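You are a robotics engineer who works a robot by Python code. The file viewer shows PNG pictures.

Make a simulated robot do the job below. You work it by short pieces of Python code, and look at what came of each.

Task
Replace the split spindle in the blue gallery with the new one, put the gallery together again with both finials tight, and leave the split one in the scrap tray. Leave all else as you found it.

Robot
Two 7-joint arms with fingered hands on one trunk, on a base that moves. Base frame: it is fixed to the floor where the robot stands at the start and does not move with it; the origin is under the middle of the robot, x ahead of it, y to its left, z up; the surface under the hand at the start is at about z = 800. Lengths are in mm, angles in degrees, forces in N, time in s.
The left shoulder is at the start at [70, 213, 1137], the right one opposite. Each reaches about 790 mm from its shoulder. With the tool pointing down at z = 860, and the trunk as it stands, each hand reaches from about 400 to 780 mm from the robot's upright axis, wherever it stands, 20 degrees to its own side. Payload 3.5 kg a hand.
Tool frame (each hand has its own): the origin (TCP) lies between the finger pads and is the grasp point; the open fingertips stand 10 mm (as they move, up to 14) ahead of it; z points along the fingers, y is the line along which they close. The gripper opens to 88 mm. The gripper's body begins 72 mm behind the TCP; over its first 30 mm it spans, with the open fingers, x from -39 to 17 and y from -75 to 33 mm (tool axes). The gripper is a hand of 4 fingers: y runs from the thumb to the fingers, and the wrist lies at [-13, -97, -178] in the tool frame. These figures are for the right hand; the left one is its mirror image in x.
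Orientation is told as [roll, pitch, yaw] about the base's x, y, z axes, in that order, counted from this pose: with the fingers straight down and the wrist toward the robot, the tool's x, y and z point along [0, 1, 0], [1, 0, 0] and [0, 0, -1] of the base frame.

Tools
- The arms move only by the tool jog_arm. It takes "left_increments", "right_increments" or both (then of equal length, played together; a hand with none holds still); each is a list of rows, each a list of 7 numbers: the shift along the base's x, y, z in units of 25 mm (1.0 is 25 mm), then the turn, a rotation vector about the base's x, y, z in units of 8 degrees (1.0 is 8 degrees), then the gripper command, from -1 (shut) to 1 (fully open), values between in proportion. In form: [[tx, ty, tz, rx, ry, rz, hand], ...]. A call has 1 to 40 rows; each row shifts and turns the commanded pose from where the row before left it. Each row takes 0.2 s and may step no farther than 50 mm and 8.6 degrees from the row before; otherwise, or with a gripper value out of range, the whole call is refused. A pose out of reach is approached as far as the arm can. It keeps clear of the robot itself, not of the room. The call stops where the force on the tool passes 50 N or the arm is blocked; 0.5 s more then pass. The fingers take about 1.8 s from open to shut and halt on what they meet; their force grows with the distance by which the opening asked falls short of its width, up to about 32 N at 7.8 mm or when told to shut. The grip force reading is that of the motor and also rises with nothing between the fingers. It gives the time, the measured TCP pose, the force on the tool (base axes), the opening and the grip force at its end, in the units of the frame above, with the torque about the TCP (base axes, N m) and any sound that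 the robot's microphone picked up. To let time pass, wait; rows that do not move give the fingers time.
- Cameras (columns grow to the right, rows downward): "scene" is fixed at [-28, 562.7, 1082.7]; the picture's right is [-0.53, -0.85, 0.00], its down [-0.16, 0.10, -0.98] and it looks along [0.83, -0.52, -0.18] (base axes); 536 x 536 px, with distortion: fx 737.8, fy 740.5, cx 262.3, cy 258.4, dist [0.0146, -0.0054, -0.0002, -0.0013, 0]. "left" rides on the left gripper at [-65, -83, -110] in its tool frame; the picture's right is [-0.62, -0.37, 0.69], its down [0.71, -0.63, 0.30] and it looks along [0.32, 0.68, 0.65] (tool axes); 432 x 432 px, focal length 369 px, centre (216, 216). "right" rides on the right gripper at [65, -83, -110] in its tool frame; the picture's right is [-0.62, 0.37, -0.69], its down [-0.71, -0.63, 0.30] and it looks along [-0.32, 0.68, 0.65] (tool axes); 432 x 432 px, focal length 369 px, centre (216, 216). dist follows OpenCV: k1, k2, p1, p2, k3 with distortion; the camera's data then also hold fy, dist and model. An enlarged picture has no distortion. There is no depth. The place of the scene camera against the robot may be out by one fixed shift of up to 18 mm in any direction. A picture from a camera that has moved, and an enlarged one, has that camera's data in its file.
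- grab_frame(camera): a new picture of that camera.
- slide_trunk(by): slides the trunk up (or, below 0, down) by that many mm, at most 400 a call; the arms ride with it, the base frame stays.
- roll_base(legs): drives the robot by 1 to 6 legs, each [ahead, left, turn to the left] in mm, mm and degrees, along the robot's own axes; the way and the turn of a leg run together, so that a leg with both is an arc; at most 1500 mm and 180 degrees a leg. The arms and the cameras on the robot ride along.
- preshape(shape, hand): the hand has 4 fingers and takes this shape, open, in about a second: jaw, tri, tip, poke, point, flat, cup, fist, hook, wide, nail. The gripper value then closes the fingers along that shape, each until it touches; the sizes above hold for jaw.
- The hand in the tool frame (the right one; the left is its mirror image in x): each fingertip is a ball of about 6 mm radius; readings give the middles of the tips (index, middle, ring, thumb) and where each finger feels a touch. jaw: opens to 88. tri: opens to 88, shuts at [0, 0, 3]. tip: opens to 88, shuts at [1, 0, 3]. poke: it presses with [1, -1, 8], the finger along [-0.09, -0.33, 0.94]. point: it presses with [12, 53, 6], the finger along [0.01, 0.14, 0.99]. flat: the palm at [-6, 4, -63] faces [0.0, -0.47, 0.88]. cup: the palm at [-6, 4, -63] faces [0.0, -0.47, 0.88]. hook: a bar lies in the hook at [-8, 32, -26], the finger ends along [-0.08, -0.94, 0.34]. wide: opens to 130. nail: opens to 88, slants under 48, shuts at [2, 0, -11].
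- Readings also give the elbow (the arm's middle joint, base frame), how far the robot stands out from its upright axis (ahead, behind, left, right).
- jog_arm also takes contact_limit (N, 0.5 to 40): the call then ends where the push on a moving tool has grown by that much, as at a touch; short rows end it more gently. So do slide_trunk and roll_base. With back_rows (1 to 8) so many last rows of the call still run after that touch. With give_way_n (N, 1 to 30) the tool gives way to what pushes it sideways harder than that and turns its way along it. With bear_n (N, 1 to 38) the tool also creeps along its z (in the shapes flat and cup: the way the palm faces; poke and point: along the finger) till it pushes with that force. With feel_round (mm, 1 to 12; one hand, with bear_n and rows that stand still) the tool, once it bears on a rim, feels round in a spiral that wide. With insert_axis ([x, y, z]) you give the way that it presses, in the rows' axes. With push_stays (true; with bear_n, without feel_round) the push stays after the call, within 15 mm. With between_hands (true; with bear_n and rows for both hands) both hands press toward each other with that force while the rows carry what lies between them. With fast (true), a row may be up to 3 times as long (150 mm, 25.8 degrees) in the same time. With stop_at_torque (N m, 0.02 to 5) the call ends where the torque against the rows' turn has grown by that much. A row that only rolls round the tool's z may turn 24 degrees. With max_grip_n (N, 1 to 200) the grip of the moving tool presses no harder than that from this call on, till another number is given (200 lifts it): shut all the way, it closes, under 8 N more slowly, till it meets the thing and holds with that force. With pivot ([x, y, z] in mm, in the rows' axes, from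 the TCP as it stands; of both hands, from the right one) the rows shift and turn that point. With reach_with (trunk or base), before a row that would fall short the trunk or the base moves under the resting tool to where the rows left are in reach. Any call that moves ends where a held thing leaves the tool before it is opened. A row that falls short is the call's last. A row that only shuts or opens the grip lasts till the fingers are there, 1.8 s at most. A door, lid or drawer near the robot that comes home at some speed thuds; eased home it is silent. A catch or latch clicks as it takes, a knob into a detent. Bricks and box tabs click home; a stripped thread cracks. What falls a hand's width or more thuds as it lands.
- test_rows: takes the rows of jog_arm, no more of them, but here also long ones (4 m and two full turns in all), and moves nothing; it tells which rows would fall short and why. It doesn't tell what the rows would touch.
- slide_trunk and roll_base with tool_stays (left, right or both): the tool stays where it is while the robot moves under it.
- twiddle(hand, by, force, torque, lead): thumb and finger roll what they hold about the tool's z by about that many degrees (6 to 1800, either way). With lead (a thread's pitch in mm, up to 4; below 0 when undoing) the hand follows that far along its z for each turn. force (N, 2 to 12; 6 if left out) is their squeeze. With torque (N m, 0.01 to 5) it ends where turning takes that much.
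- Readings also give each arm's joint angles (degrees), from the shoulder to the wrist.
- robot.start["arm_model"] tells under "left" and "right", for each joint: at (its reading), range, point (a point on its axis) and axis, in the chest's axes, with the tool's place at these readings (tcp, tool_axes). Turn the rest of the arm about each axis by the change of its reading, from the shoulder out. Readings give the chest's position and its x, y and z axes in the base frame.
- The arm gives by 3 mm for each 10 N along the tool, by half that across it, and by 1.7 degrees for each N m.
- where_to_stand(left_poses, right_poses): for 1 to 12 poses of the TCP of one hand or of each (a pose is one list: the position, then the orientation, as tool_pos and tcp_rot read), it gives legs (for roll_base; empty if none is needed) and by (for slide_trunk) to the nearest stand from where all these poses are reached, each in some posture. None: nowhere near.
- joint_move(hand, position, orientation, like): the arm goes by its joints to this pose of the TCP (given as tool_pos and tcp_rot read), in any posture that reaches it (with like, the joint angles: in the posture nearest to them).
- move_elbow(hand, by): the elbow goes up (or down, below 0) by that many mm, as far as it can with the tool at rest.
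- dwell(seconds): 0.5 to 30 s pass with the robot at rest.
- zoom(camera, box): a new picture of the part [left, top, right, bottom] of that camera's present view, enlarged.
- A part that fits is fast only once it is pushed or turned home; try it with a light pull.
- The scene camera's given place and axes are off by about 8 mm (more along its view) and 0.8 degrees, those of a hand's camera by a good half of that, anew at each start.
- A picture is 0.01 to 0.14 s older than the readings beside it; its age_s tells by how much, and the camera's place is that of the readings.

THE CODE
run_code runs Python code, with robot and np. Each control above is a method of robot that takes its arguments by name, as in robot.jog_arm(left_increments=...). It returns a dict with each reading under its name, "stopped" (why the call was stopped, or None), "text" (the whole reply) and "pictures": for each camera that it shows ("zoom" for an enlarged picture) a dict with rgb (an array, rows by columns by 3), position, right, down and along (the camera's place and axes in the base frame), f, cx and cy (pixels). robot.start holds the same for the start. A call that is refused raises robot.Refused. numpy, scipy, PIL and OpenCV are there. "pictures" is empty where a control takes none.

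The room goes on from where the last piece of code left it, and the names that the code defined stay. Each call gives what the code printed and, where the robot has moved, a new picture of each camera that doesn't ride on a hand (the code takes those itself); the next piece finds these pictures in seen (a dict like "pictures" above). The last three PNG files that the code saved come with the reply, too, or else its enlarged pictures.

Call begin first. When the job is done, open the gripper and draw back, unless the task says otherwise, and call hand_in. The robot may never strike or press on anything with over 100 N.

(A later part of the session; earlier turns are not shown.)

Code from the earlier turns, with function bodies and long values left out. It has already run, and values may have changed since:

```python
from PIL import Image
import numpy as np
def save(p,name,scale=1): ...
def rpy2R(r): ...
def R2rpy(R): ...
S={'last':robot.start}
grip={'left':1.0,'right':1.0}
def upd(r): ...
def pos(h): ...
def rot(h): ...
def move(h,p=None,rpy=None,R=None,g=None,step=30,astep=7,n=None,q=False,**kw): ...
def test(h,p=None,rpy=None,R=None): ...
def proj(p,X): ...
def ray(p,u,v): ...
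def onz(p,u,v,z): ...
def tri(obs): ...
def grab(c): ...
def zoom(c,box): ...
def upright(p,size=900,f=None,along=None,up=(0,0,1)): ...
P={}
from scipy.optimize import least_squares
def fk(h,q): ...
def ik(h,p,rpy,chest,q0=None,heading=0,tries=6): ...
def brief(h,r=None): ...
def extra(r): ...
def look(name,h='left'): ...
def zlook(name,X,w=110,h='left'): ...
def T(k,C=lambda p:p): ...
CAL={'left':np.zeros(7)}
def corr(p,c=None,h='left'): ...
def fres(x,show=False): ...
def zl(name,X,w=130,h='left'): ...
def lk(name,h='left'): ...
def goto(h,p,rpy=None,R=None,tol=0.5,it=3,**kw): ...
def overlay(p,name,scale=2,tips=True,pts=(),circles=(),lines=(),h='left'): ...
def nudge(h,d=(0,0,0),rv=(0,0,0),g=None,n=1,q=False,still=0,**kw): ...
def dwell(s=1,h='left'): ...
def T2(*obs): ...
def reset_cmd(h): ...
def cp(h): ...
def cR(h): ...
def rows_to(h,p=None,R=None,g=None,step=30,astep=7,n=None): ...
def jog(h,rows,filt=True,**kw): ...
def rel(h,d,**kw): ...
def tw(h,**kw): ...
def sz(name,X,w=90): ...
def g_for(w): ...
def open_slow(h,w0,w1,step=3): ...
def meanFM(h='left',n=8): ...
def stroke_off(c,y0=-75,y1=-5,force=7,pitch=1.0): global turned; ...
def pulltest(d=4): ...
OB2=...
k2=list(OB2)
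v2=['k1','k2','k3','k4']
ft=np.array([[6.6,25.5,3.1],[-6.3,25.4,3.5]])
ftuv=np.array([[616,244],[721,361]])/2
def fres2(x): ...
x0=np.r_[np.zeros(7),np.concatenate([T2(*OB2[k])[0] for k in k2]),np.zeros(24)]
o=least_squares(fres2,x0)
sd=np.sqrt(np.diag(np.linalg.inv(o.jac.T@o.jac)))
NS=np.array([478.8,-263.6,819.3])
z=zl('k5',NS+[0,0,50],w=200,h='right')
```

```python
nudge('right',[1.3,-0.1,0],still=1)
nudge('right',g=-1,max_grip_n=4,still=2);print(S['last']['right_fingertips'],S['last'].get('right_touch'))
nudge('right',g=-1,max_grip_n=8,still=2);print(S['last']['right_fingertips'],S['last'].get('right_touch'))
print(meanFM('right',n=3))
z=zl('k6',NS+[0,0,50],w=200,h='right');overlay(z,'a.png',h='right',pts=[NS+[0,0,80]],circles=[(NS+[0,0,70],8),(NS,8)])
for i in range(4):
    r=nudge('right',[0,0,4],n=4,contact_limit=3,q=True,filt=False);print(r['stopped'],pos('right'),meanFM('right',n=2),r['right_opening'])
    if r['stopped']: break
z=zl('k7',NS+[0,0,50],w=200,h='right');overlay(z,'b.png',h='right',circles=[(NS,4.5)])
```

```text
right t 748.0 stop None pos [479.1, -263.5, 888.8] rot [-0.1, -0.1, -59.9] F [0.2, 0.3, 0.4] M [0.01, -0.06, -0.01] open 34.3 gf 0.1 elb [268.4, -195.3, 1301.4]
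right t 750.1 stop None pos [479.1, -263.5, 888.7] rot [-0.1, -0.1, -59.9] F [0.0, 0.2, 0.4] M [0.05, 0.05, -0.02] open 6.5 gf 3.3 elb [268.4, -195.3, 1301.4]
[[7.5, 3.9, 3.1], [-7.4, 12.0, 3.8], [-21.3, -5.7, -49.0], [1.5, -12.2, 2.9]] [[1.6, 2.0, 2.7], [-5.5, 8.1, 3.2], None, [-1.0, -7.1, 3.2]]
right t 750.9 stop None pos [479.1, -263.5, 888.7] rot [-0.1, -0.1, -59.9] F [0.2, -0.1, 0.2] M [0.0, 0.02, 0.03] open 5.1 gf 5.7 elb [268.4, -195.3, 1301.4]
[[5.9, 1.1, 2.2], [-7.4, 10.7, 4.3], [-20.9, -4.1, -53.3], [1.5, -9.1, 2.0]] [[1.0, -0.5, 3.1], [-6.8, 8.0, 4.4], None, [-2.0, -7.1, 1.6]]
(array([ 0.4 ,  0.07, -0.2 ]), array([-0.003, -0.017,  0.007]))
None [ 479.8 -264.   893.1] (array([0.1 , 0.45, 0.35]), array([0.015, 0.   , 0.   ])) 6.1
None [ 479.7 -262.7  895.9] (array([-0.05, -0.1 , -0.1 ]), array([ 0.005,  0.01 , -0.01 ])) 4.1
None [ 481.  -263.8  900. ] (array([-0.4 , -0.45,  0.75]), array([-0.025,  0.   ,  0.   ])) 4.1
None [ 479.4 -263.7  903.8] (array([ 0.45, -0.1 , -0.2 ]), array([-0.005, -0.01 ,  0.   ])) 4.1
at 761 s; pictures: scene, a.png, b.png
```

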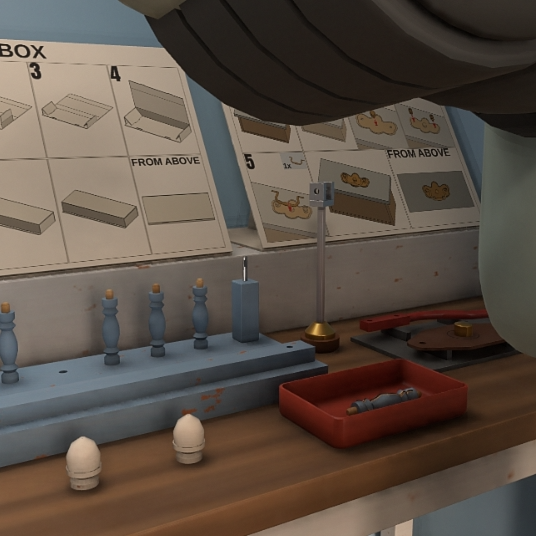

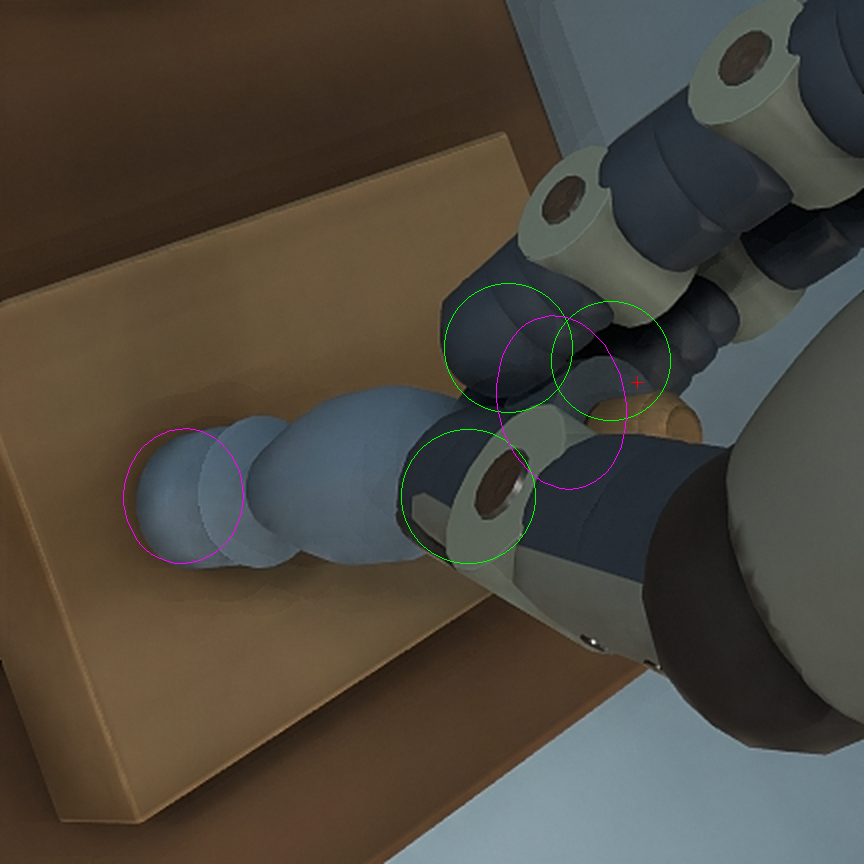

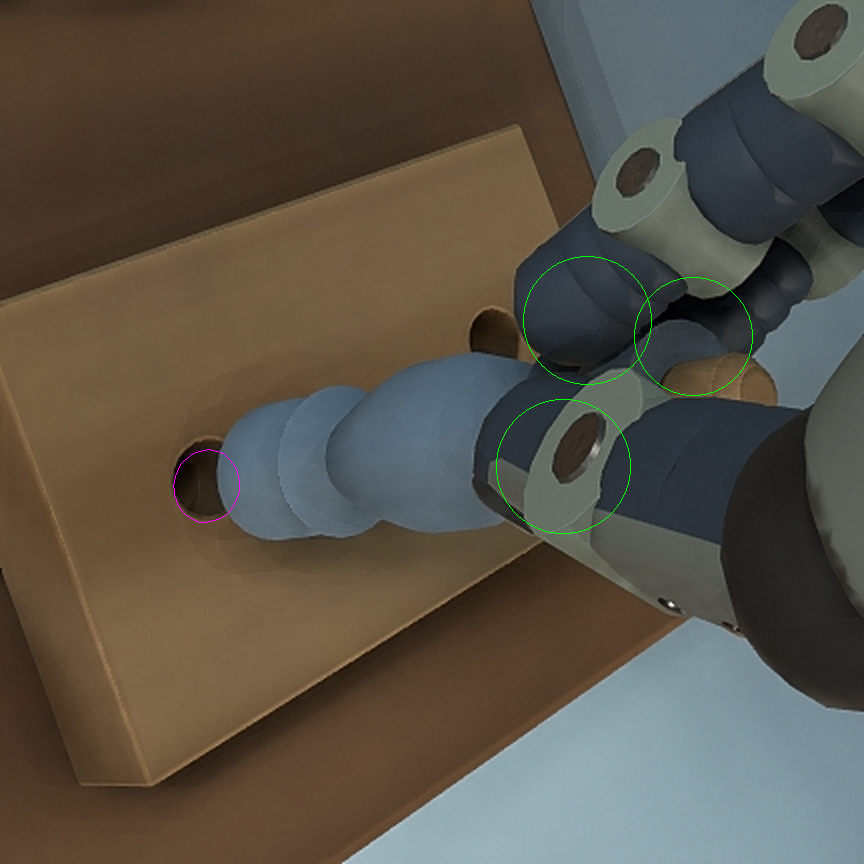

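```python
z=zl('k8',NS+[0,0,20],w=90,h='right')
hole=onz(P['k7'],210/2,479/2,819.3);print(hole)
overlay(z,'a.png',tips=False,circles=[(hole,5),(hole+[0,0,15.5],8),(hole+[0,0,23.5],8)])
print(S['last']['right_fingertips'],S['last'].get('right_touch'))
```

```text
[ 479.44920663 -264.25798725  819.3       ]
[[6.7, 1.5, 2.0], [-5.9, 10.9, 4.3], [-20.6, -3.3, -54.4], [1.1, -10.9, 2.7]] [None, [-7.2, 6.9, 3.7], None, [-2.4, -6.6, 3.1]]
at 761 s; pictures: a.png
```

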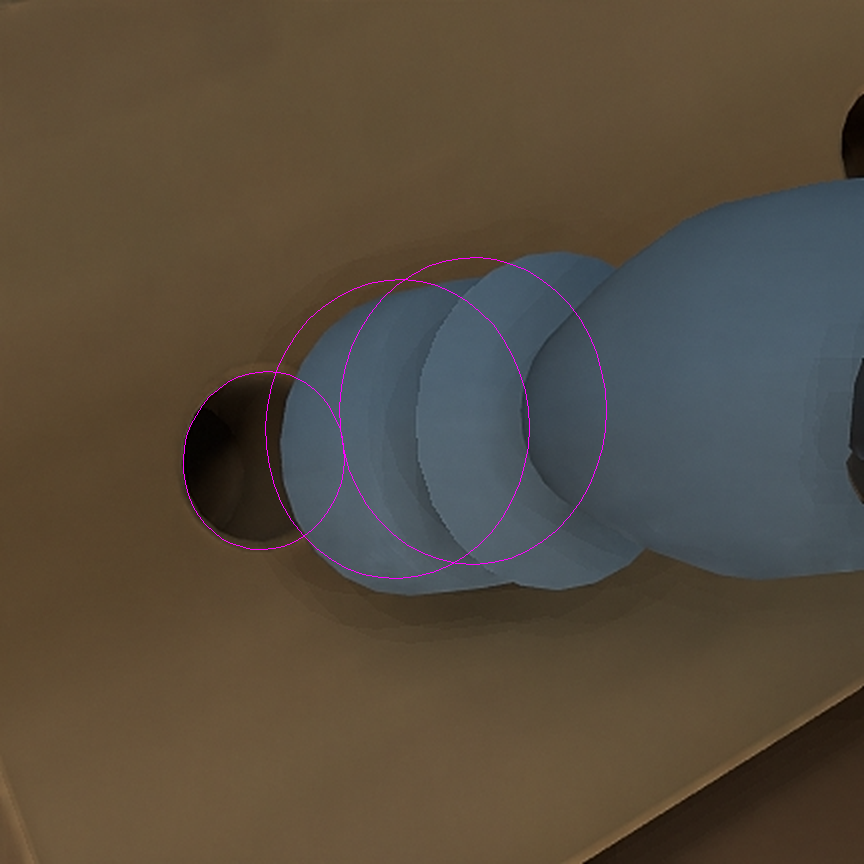

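```python
tx=np.array([0.866,0.5,0]);ty=np.array([0.5,-0.866,0])
r=nudge('right',0.6*tx+[0,0,-9],n=9,contact_limit=2,filt=False)
if not r['stopped']:
    r=nudge('right',3.5*tx+[0,0,-5],n=6,contact_limit=2,filt=False)
if not r['stopped']:
    r=nudge('right',[0,0,-4],n=6,contact_limit=2,filt=False)
print(meanFM('right',n=2))
z=zl('k9',NS+[0,0,50],w=200,h='right');overlay(z,'a.png',h='right',pts=[NS+[0,0,80]],circles=[(NS+[0,0,70],8),(NS,8)])
```

```text
right t 763.7 stop None pos [480.2, -263.5, 896.3] rot [-0.1, -0.1, -59.9] F [0.0, 0.0, -0.3] M [0.04, 0.02, 0.02] open 4.1 gf 5.9 elb [266.2, -194.9, 1306.0]
right t 765.2 stop None pos [483.3, -261.8, 891.4] rot [-0.2, -0.1, -59.9] F [-0.1, 0.0, -0.2] M [-0.03, -0.01, -0.01] open 4.1 gf 5.9 elb [268.8, -196.5, 1300.5]
right t 767.3 stop stopped in row 6 (right hand): the force on the tool changed by as much as was asked; the commanded pose now lies on the row's line, as far along as the tool got pos [482.5, -262.3, 887.7] rot [-0.1, -0.1, -59.9] F [-0.1, -0.4, 1.2] M [-0.01, 0.0, 0.01] open 5.8 gf 6.8 elb [269.6, -197.9, 1302.8]
   >> stopped in row 6 (right hand): the force on the tool changed by as much as was asked; the commanded pose now lies on the row's line, as far along as the tool got
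(array([0.1, 0. , 0.7]), array([-0.01,  0.01, -0.01]))
at 768 s; pictures: scene, a.png
```

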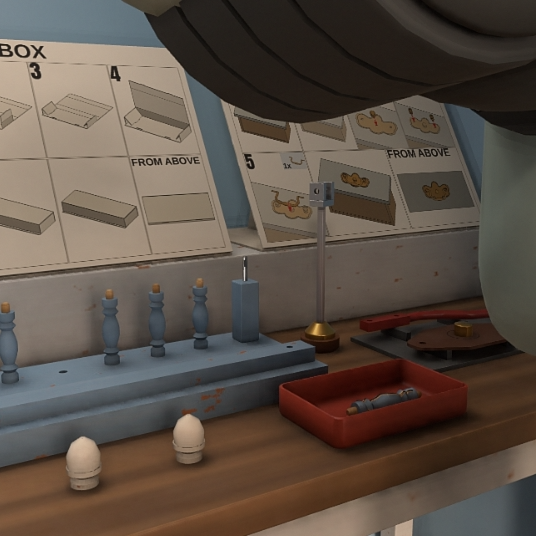

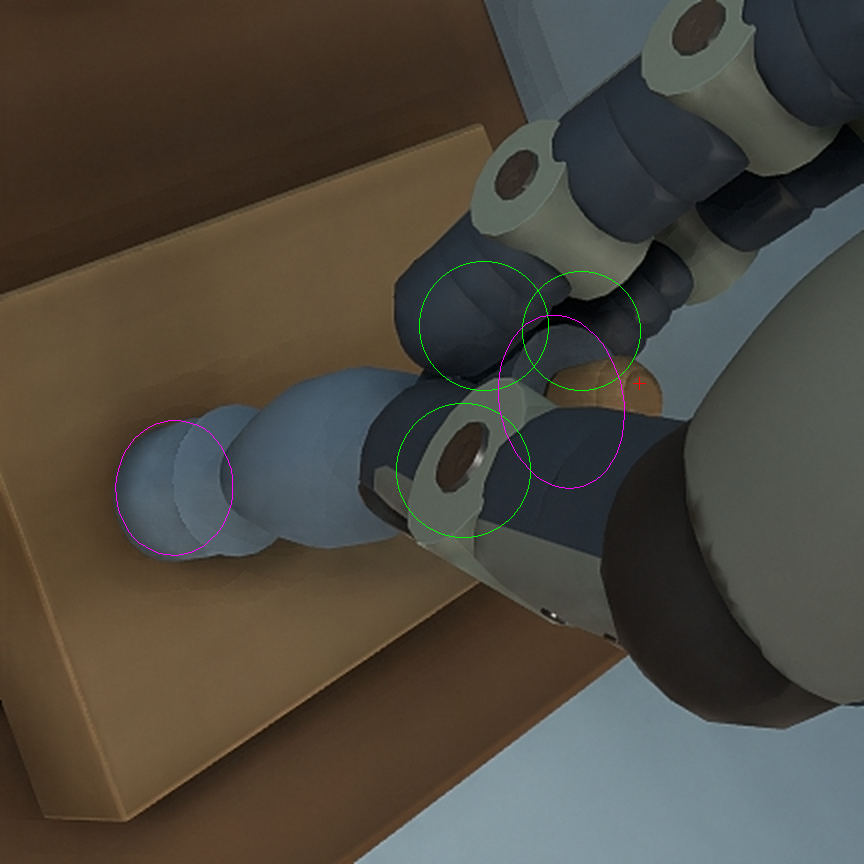

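```python
open_slow('right',7,34)
move('right',[479,-263.6,945],step=10)
r=upd(robot.preshape(shape='tip',hand='right'));grip['right']=1
nudge('right',g=g_for(32),still=2)
z=zl('m1',NS+[0,0,50],w=200,h='right');overlay(z,'b.png',h='right',pts=[NS+[0,0,80]],circles=[(NS+[0,0,70],8),(NS,8)])
move('right',[479.0,-263.9,887.5],rpy=[0,0,-60],step=10,contact_limit=3)
z=zl('m2',NS+[0,0,50],w=200,h='right');overlay(z,'a.png',h='right',pts=[NS+[0,0,80]],circles=[(NS+[0,0,70],8),(NS,8)])
print(S['last']['right_fingertips'])
```

```text
right t 771.7 stop None pos [482.6, -262.4, 887.4] rot [-0.1, -0.1, -59.9] F [0.4, -0.3, 0.1] M [-0.01, 0.0, 0.02] open 33.4 gf 0.1 elb [270.9, -194.4, 1300.5]
right t 773.3 stop None pos [478.8, -261.0, 945.7] rot [-0.1, -0.2, -59.9] F [-0.9, 0.2, -0.5] M [0.0, 0.01, -0.03] open 33.4 gf 0.1 elb [239.7, -184.4, 1334.1]
right t 776.2 stop None pos [478.8, -261.2, 945.2] rot [-0.1, -0.1, -59.9] F [-0.2, -0.4, 0.7] M [-0.01, -0.01, -0.01] open 31.0 gf 0.1 elb [236.8, -185.5, 1332.3]
right t 779.0 stop None pos [479.0, -264.6, 887.3] rot [0.2, 0.1, -59.9] F [0.5, -1.0, -0.4] M [-0.01, -0.01, -0.04] open 31.0 gf 0.0 elb [266.6, -197.6, 1300.9]
[[0.3, 21.9, 3.4], [-7.6, -3.2, -38.1], [-20.6, -5.9, -47.4], [0.4, -22.7, 2.9]]
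at 779 s; pictures: scene, b.png, a.png
```

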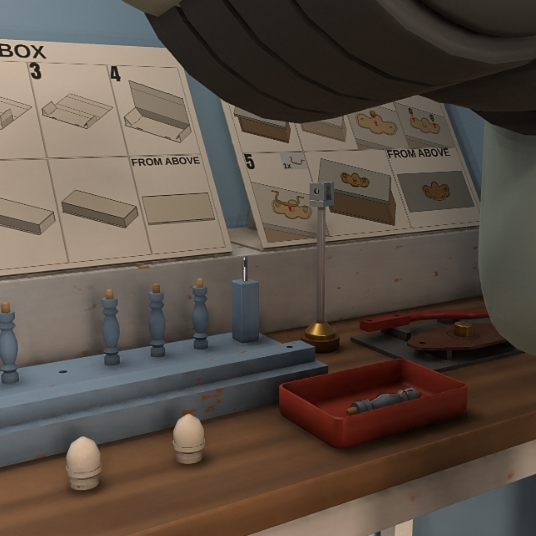

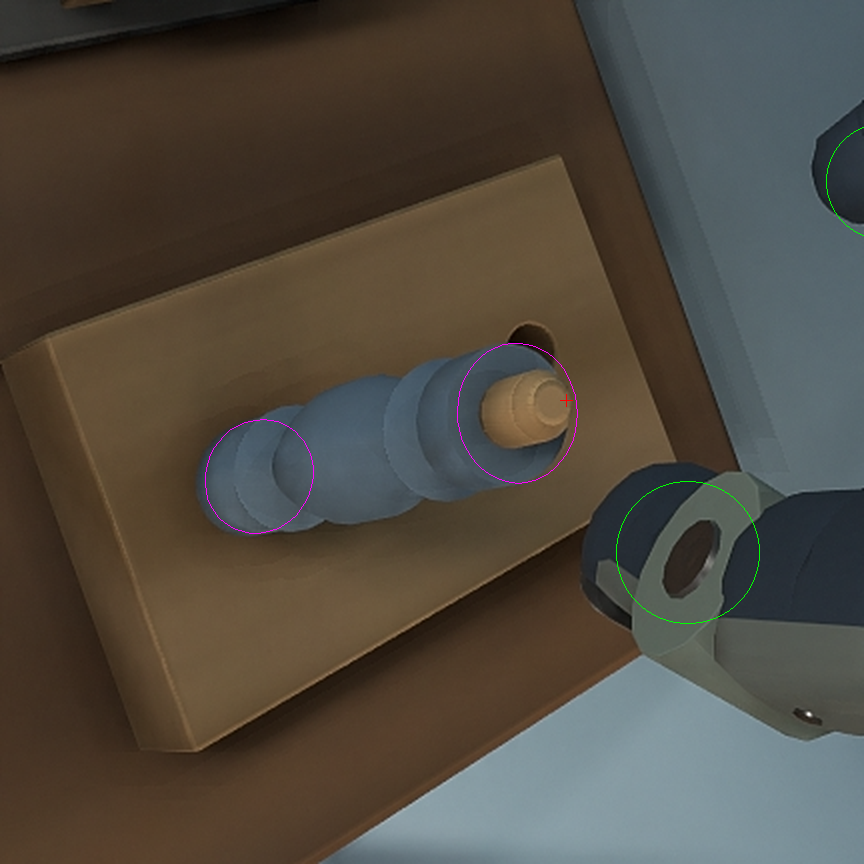

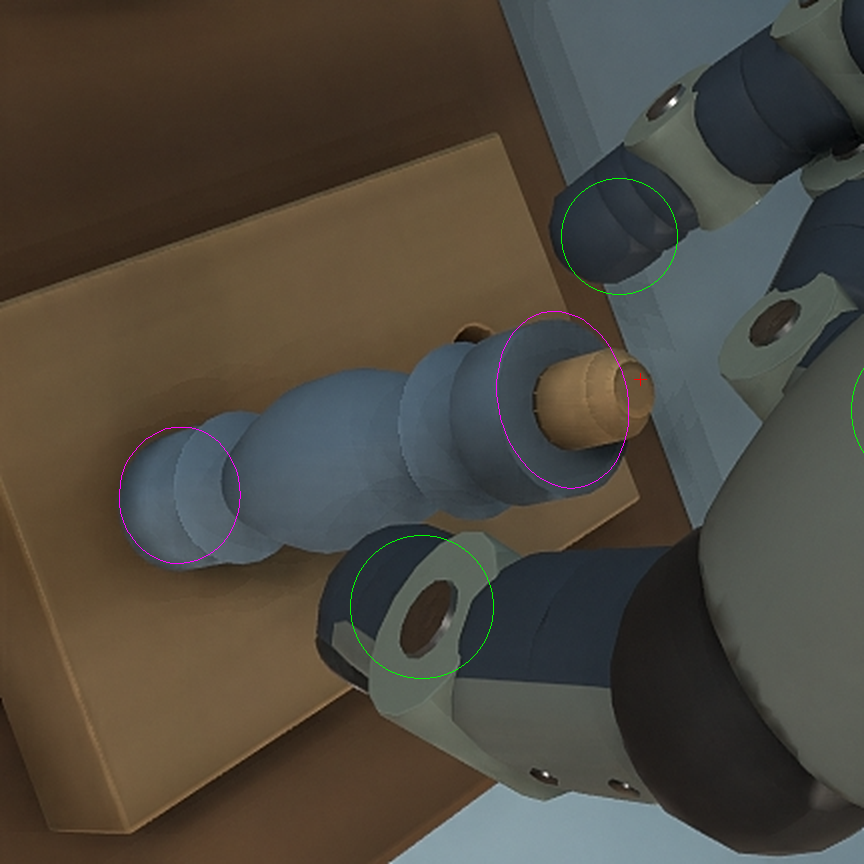

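```python
nudge('right',-1.1*tx-0.7*ty,still=1)
nudge('right',g=-1,max_grip_n=4,still=2);print(S['last']['right_fingertips'],S['last'].get('right_touch'))
nudge('right',g=-1,max_grip_n=7,still=2);print(S['last']['right_fingertips'],S['last'].get('right_touch'))
print(meanFM('right',n=3))
z=zl('m3',NS+[0,0,50],w=200,h='right');overlay(z,'a.png',h='right',pts=[NS+[0,0,80]],circles=[(NS+[0,0,70],8),(NS,8)])
```

```text
right t 779.5 stop None pos [479.0, -264.4, 887.3] rot [0.2, 0.2, -59.9] F [0.6, -0.7, -0.2] M [-0.02, -0.02, -0.01] open 31.0 gf 0.0 elb [266.6, -197.6, 1300.9]
right t 781.3 stop None pos [479.0, -264.4, 887.3] rot [0.2, 0.2, -59.9] F [-0.5, -0.4, -0.1] M [0.0, 0.01, 0.02] open 10.9 gf 4.0 elb [266.6, -197.6, 1300.9]
[[0.1, 11.2, 4.1], [-6.7, -3.4, -46.0], [-20.9, -6.2, -52.1], [0.4, -12.4, 1.7]] [[-0.8, 7.3, 4.0], None, None, [-0.7, -7.7, 2.4]]
right t 782.1 stop None pos [479.0, -264.5, 887.3] rot [0.2, 0.1, -59.9] F [0.1, -0.1, 0.0] M [0.0, -0.03, 0.02] open 9.1 gf 7.1 elb [266.6, -197.6, 1300.9]
[[0.2, 9.2, 4.5], [-6.3, -2.8, -49.2], [-21.0, -4.3, -55.1], [0.2, -12.7, 3.1]] [[-0.2, 6.9, 4.3], None, None, [-1.3, -8.8, 3.2]]
(array([-0.47,  0.63,  0.17]), array([-0.02 ,  0.007,  0.   ]))
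at 784 s; pictures: scene, a.png
```

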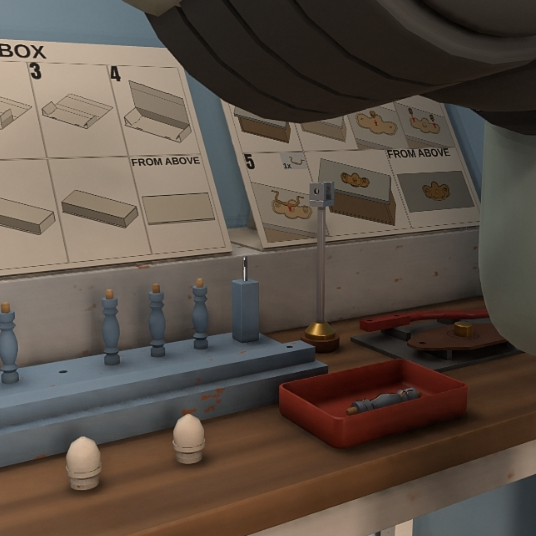

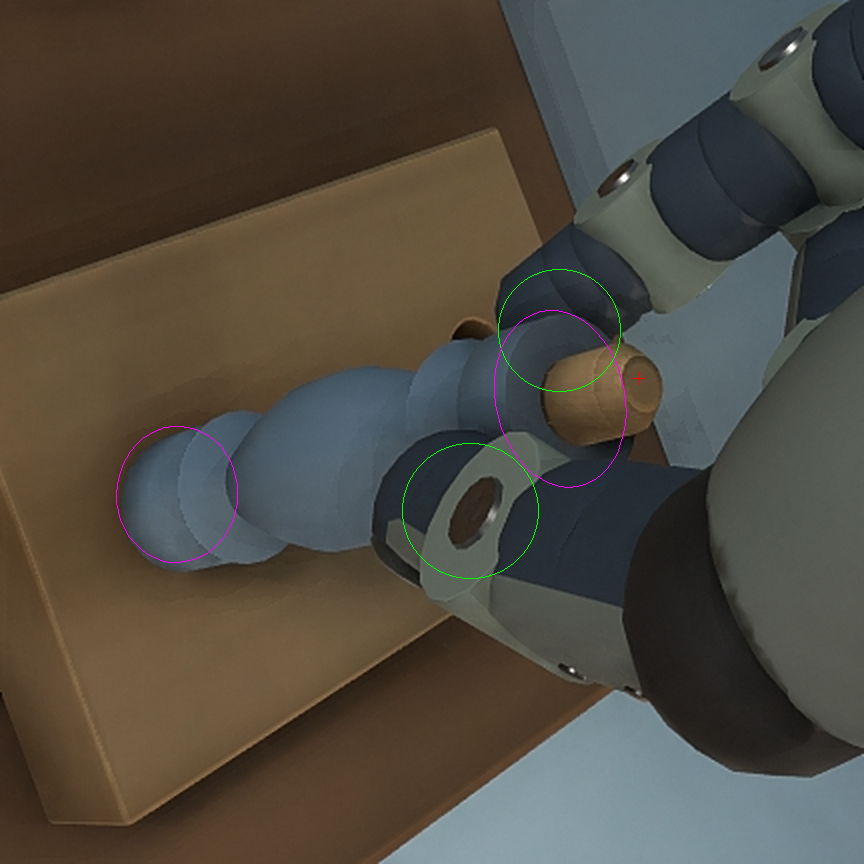

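```python
def touchavg(h,n=8):
    A=[];B=[]
    for i in range(n):
        r=upd(robot.dwell(seconds=0.5));t=r.get(h+'_touch');f=r[h+'_fingertips']
        if t and t[0] and t[3]: A.append([t[0],t[3]]);B.append([f[0],f[3]])
    print('touch',np.mean(A,0).round(1).tolist(),'tips',np.mean(B,0).round(1).tolist(),len(A));return np.mean(A,0),np.mean(B,0)
A,B=touchavg('right')
```

```text
touch [[0.2, 7.1, 3.8], [-1.0, -9.0, 3.1]] tips [[0.2, 9.2, 4.5], [0.2, -12.7, 3.1]] 8
at 788 s; pictures: scene
```

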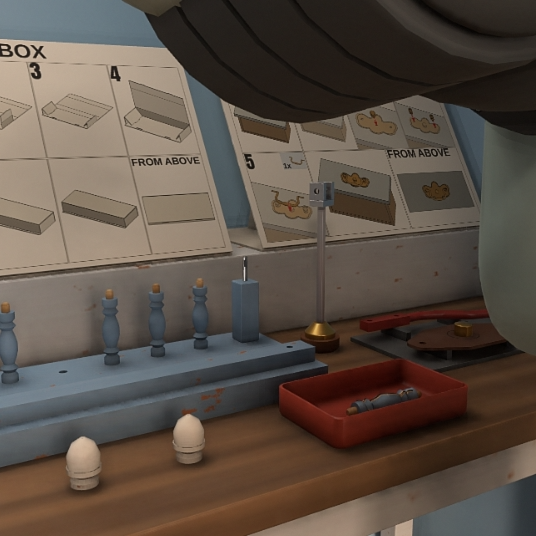

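```python
for i in range(3):
    r=nudge('right',[0,0,5],n=5,contact_limit=3,q=True,filt=False);print(r['stopped'],pos('right'),r['right_ft_force'],r['right_opening'])
    if r['stopped']: break
def held(name): 
    z=zl(name,pos('right')+rot('right')@[0,0,30],w=200,h='right');return z
z1=held('m4');A,B=touchavg('right');dwell(5,'right');z2=held('m5')
Image.fromarray(np.hstack([z1['rgb'],z2['rgb']])).resize((1296,648)).save('a.png')
```

```text
None [ 479.8 -263.9  891.6] [0.3, -0.3, -0.6] 9.7
None [ 479.4 -264.3  895.6] [0.0, 0.5, 0.4] 9.7
None [ 478.4 -264.8  902.9] [-0.3, -0.1, -0.3] 9.7
touch [[-0.1, 7.0, 3.9], [-1.1, -9.1, 3.2]] tips [[0.2, 9.2, 4.5], [0.2, -12.7, 3.1]] 8
right t 801.0 stop None pos [478.4, -264.7, 902.7] rot [0.2, 0.2, -59.9] F [-0.3, 0.7, -1.0] M [0.02, 0.01, -0.01] open 9.5 gf 7.6 elb [258.7, -198.2, 1308.5]
at 801 s; pictures: scene, a.png
```

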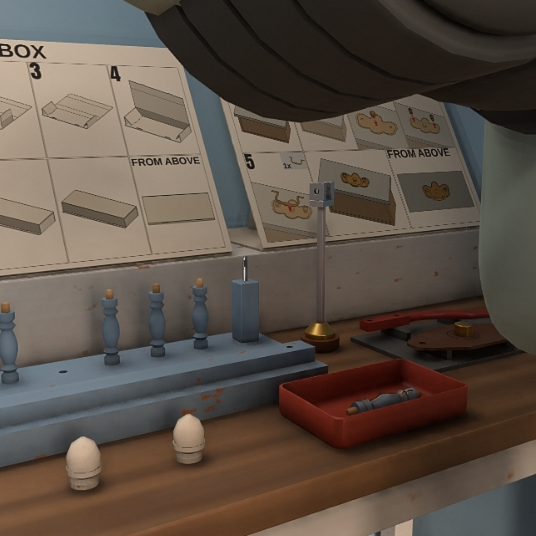

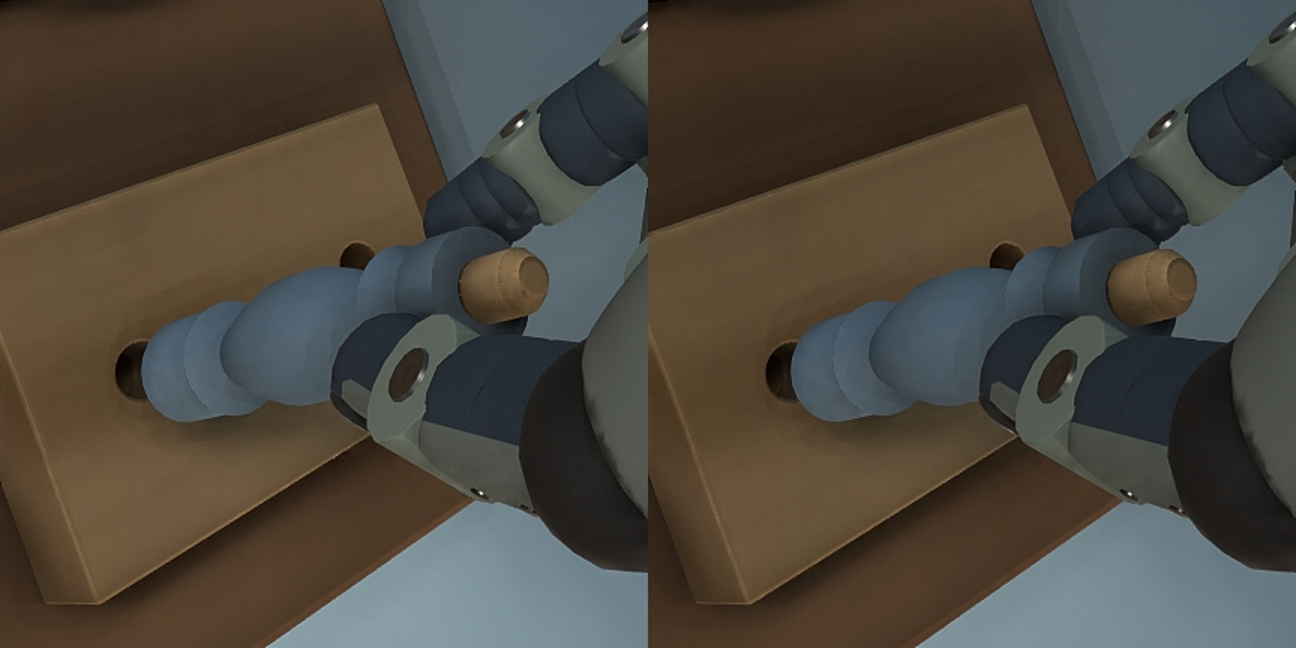

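```python
nudge('right',[0,0,70],n=6)
move('right',[485,-120,1010],rpy=[0,0,-50],step=15,astep=4)
move('right',[495,40,1020],rpy=[0,0,-10],step=15,astep=4)
move('right',[520,200,1010],rpy=[0,0,35],step=15,astep=4)
print(S['last']['right_joint angles'])
test('right',[701,356,990],rpy=[0,0,40])
ch=np.array(S['last']['chest position'])
for d in [(0,0,0),(35,0,0),(35,40,0),(35,40,-40)]:
  for z in (896,1000): print(d,z,ik('right',[701,356,z],[0,0,40],ch+d,q0=S['last']['right_joint angles'],tries=1))
```

```text
right t 802.6 stop None pos [478.4, -265.1, 972.8] rot [0.2, 0.2, -59.9] F [0.1, 0.0, -0.7] M [0.01, -0.02, -0.02] open 9.5 gf 7.3 elb [221.8, -181.1, 1349.5]
right t 805.2 stop None pos [487.3, -119.7, 1008.9] rot [-0.1, 0.1, -50.1] F [0.2, -0.4, -0.2] M [-0.01, -0.02, -0.01] open 9.6 gf 7.1 elb [234.8, -107.4, 1387.9]
right t 808.7 stop None pos [494.4, 39.7, 1020.1] rot [0.0, 0.1, -10.3] F [0.2, -0.9, 0.0] M [0.02, 0.0, 0.0] open 9.6 gf 7.2 elb [250.4, -94.1, 1391.2]
right t 811.6 stop None pos [521.0, 198.5, 1010.8] rot [0.1, -0.1, 34.9] F [-0.3, 0.4, 0.0] M [-0.02, 0.0, 0.04] open 8.3 gf 6.8 elb [310.6, -51.3, 1366.1]
[147.2, 16.2, 43.7, 121.4, 25.3, -0.6, -22.3]
every row is in reach
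right fingertips at the last pose, as now bent (base frame): [[710.0, 362.0, 987.0], [705.0, 348.0, 1040.0], [713.0, 337.0, 1046.0], [692.0, 347.0, 988.0]]
(0, 0, 0) 896 (array([ 99., -20.,  47.,  35.,  30., -23., -49.]), np.float64(0.0), 3, array([ 409.,  128., 1159.]))
(0, 0, 0) 1000 (array([113., -20.,  43.,  37.,  28., -34., -40.]), np.float64(0.0), 3, array([ 396.,  128., 1221.]))
(35, 0, 0) 896 (array([ 99., -11.,  66.,  51.,  42.,  -5., -58.]), np.float64(0.0), 12, array([ 457.,   89., 1170.]))
(35, 0, 0) 1000 (array([116., -12.,  58.,  53.,  39., -20., -46.]), np.float64(0.0), 11, array([ 435.,   96., 1245.]))
(35, 40, 0) 896 (array([102.,  -3.,  63.,  63.,  38.,  -4., -56.]), np.float64(0.0), 20, array([ 463.,   88., 1185.]))
(35, 40, 0) 1000 (array([118.,  -4.,  58.,  64.,  37., -18., -46.]), np.float64(0.0), 19, array([ 439.,   95., 1259.]))
(35, 40, -40) 896 (array([107.,  -3.,  64.,  64.,  40.,  -8., -53.]), np.float64(0.0), 20, array([ 457.,   87., 1171.]))
(35, 40, -40) 1000 (array([122.,  -5.,  57.,  61.,  38., -24., -45.]), np.float64(0.0), 18, array([ 428.,  100., 1239.]))
at 812 s; pictures: scene
```

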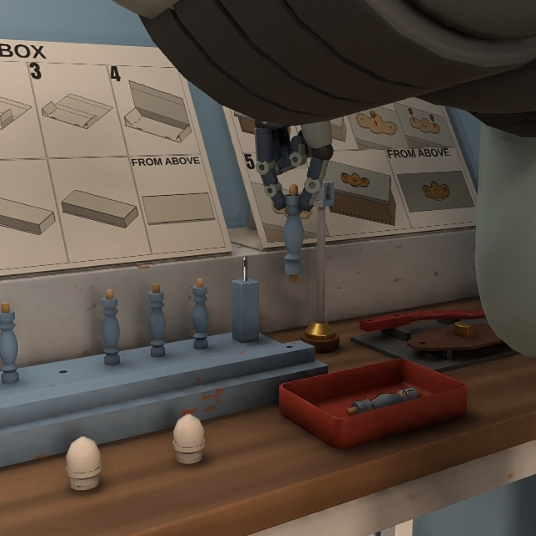

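```python
r=upd(robot.roll_base(legs=[[30,25,0]],contact_limit=10));print(r['stopped'],r['robot x, y, heading'],r['stands out']);extra(r)
reset_cmd('left');reset_cmd('right');brief('left');brief('right')
move('right',[650,330,1005],rpy=[0,0,40],step=15,astep=4)
move('right',[701.3,356.3,1000],rpy=[0,0,40],step=15,astep=4)
print(S['last']['right_joint angles'])
HOLE=np.array([701.4,356.4,828.])
z=zl('n1',HOLE+[0,0,30],w=200,h='right');overlay(z,'a.png',h='right',circles=[(HOLE,4.5)])
```

```text
None [97.7, 248.4, 0.1] [499.0, 265.0, 542.0, 343.0]
left t 813.7 stop None pos [529.9, 574.6, 1130.2] rot [-0.3, -0.1, -0.3] F [0.1, 0.0, -0.5] M [-0.02, 0.02, 0.02] open 28.6 gf 0.0 elb [211.1, 711.7, 1280.0]
right t 813.7 stop None pos [550.7, 223.7, 1010.8] rot [0.0, 0.0, 34.8] F [-0.6, -0.4, -1.0] M [0.0, 0.0, 0.03] open 8.4 gf 7.2 elb [341.3, -29.9, 1368.8]
right t 816.3 stop None pos [649.9, 329.0, 1005.3] rot [0.0, -0.1, 40.0] F [0.4, 0.5, -0.5] M [-0.04, -0.01, -0.02] open 8.4 gf 7.6 elb [398.3, 70.3, 1314.9]
right t 817.7 stop None pos [700.0, 355.3, 1000.1] rot [0.0, -0.1, 40.1] F [0.0, -0.1, 0.6] M [0.03, 0.0, -0.01] open 8.6 gf 6.8 elb [415.1, 109.1, 1275.1]
[124.0, -11.1, 41.7, 63.6, 20.4, -24.0, -31.1]
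at 818 s; pictures: scene, a.png
```

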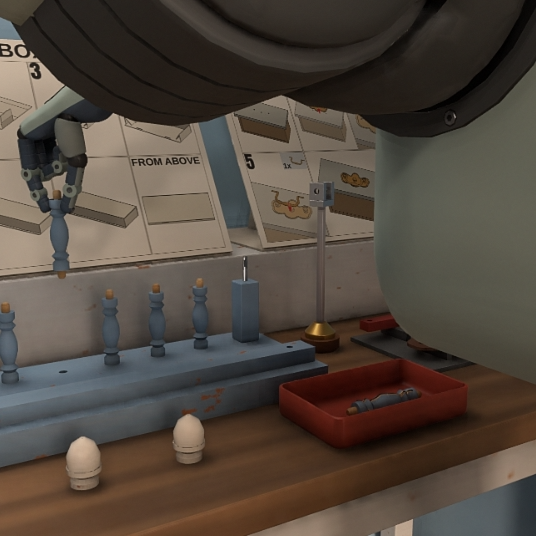

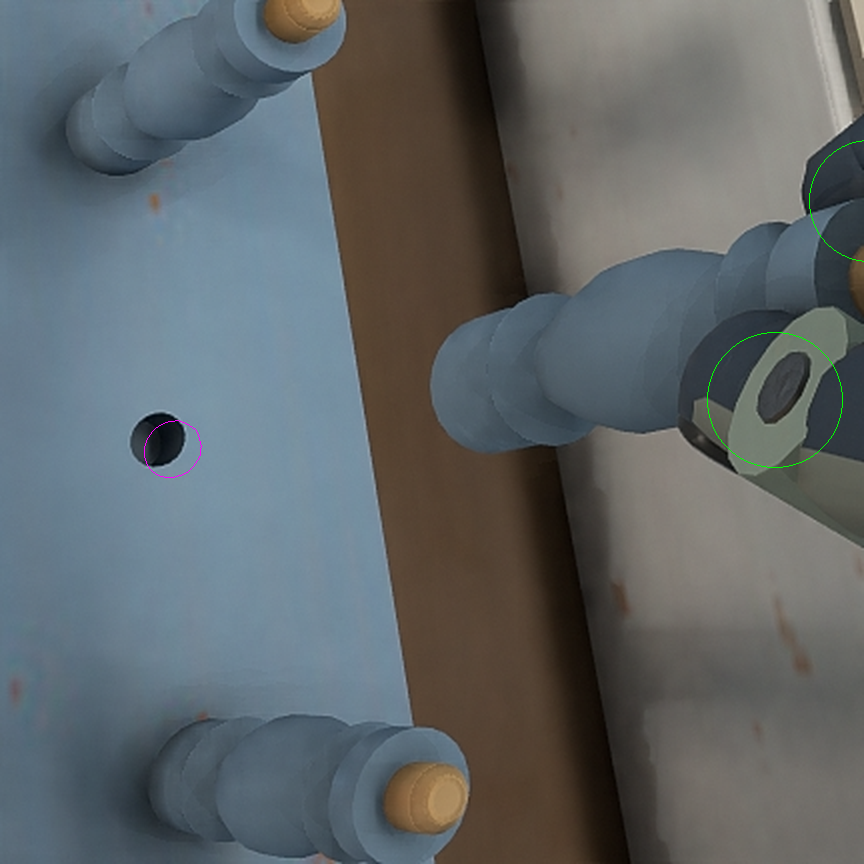

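```python
HR=onz(P['n1'],158/2,439/2,828);print(HR)
move('right',[699.5,357.5,917],rpy=[0,0,40],step=10,contact_limit=2.5)
z=zl('n2',HR+[0,0,12],w=90,h='right');overlay(z,'a.png',tips=False,circles=[(HR,4.3)])
P['n2s']=zoom('scene',[18,305,108,395]);save(P['n2s'],'b.png',1.5)
z=zl('n2w',HR+[0,0,50],w=200,h='right');overlay(z,'c.png',tips=False)
```

```text
[699.32071769 358.55694707 828.        ]
right t 821.9 stop None pos [698.8, 358.3, 917.3] rot [0.0, -0.1, 40.0] F [0.6, -0.2, -0.1] M [-0.01, -0.05, 0.0] open 10.6 gf 6.8 elb [434.1, 114.6, 1234.3]
at 822 s; pictures: scene, a.png, b.png, c.png
```

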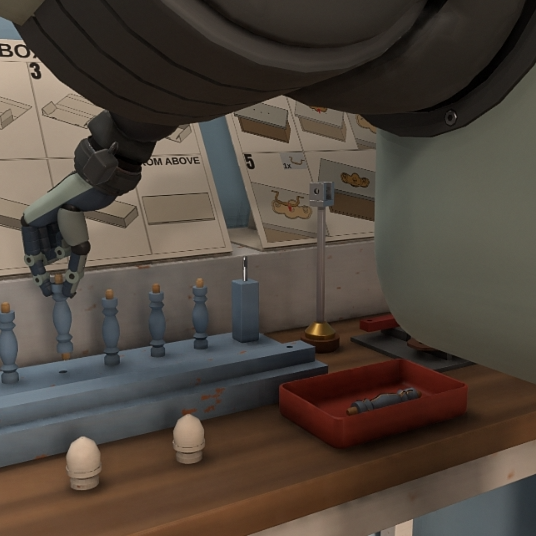

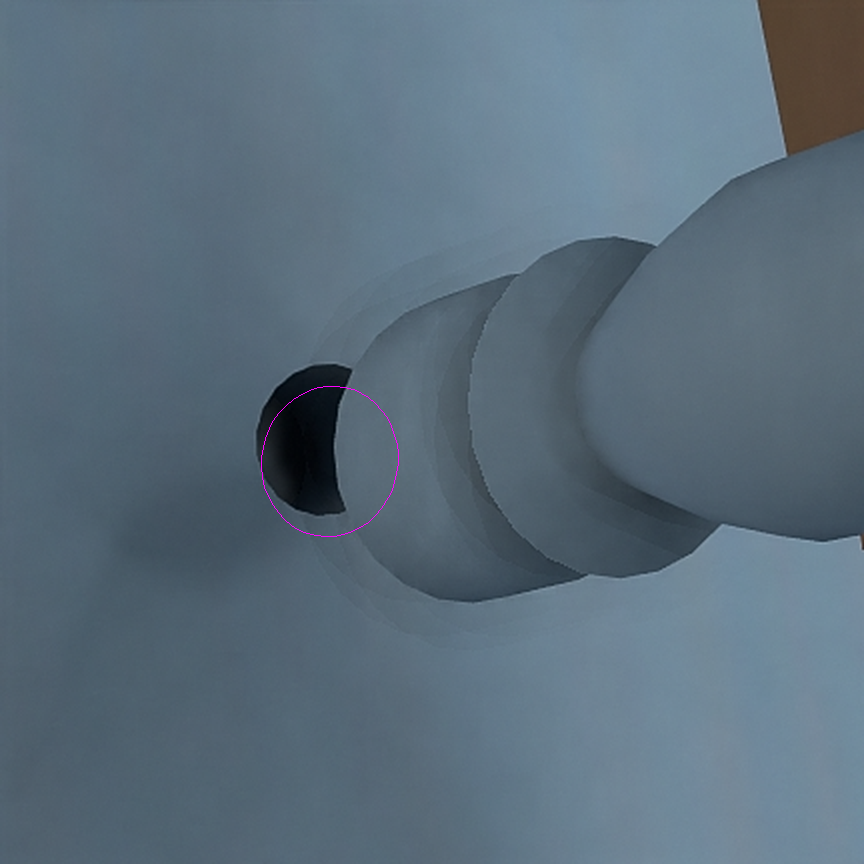

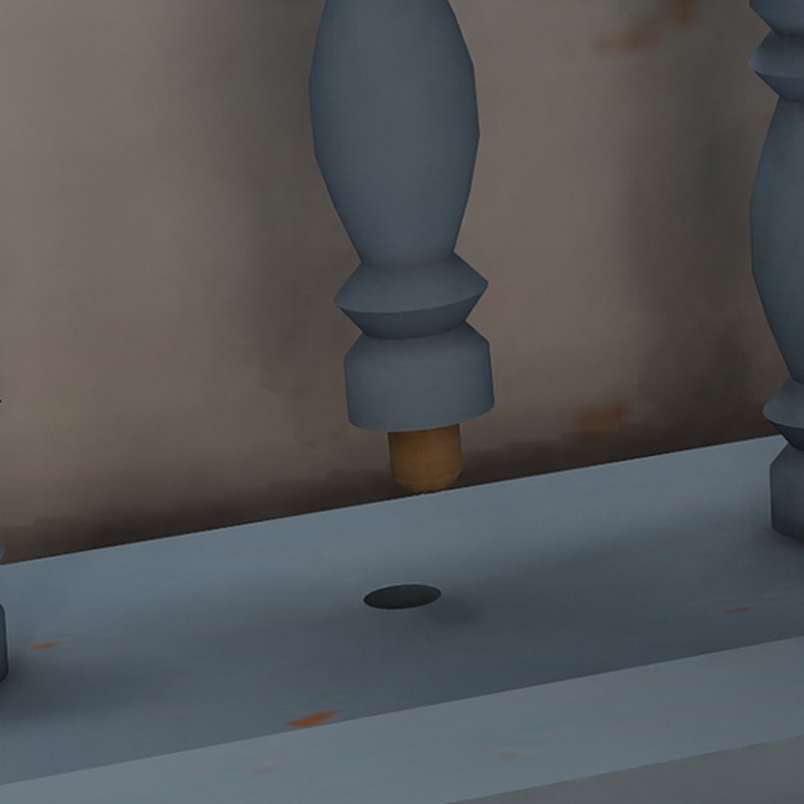

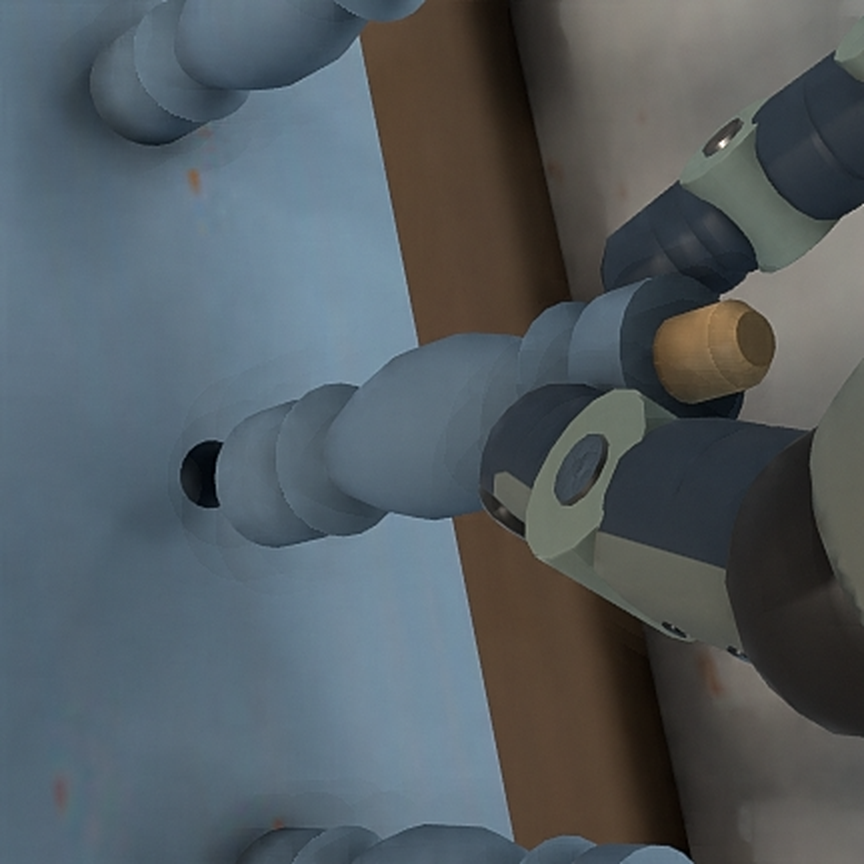

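```python
P['n2t']=zoom('scene',[18,255,108,345]);save(P['n2t'],'a.png',1.5)
```

```text
at 822 s; pictures: a.png
```

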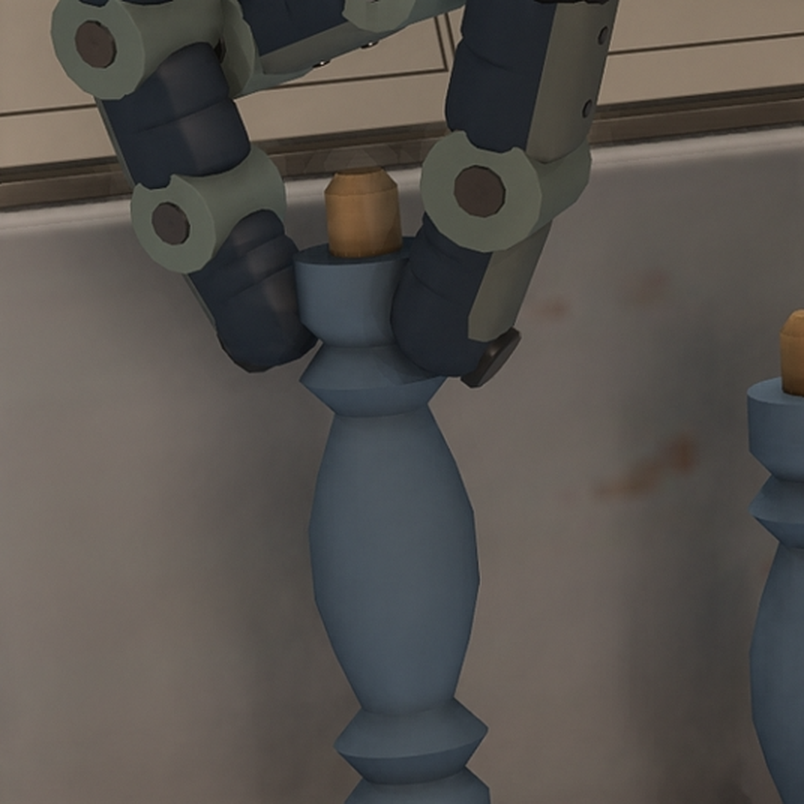

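```python
def anchor(p,u,v,X):
    # shift of camera position so that its ray through (u,v) meets X
    o,d=ray(p,u,v);w=np.array(X)-o;return w-(w@d)*d
def sh(p,s): q=dict(p);q['position']=np.array(p['position'])+s;return q
H=onz(P['n2'],325/2,440/2,828);print('hole',H)
sS=anchor(P['n2s'],402/1.5,597/1.5,H);print(sS)
B,rb=tri([(sh(P['n2s'],sS),421.5/1.5,410/1.5),(P['n2'],465/2,451/2)])
Tp,rt=tri([(sh(P['n2t'],sS),360.5/1.5,172/1.5),(P['n2w'],755/2,338/2)])
ax=(Tp-B)/np.linalg.norm(Tp-B);print('B',B-H,rb,'T',Tp-H,rt,np.linalg.norm(Tp-B),ax,np.degrees(np.arccos(ax[2])))
print('tip',B-10*ax-H)
```

```text
hole [699.18232669 359.80422858 828.        ]
[ 1.99394924  7.16658302 -0.23358874]
B [-4.26861543 -2.25347966 23.17306351] [0.1 0.1] T [-1.21673882e+00 -3.16499426e-02  1.02516239e+02] [0. 0.] 79.43292767051086 [0.0384208  0.02797114 0.99887009] 2.723957927517857
tip [-4.65282343 -2.53319108 13.1843626 ]
at 822 s; pictures: none, as the robot has not moved
```

```python
nudge('right',[1.7,0.4,-9],rv=[1.6,-2.2,0],n=6,still=1,filt=False,contact_limit=2.5)
z=zl('n3',H+[0,0,10],w=90,h='right');overlay(z,'a.png',tips=False,circles=[(H,4.3),(H+[0,0,14.2],8)])
P['n3s']=zoom('scene',[18,305,108,395]);save(P['n3s'],'b.png',1.5)
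```

```text
right t 823.5 stop None pos [700.6, 359.5, 908.5] rot [-0.2, -2.6, 40.1] F [-0.1, 0.1, 0.1] M [0.04, -0.02, -0.04] open 10.6 gf 7.2 elb [433.7, 114.5, 1233.1]
at 824 s; pictures: scene, a.png, b.png
```

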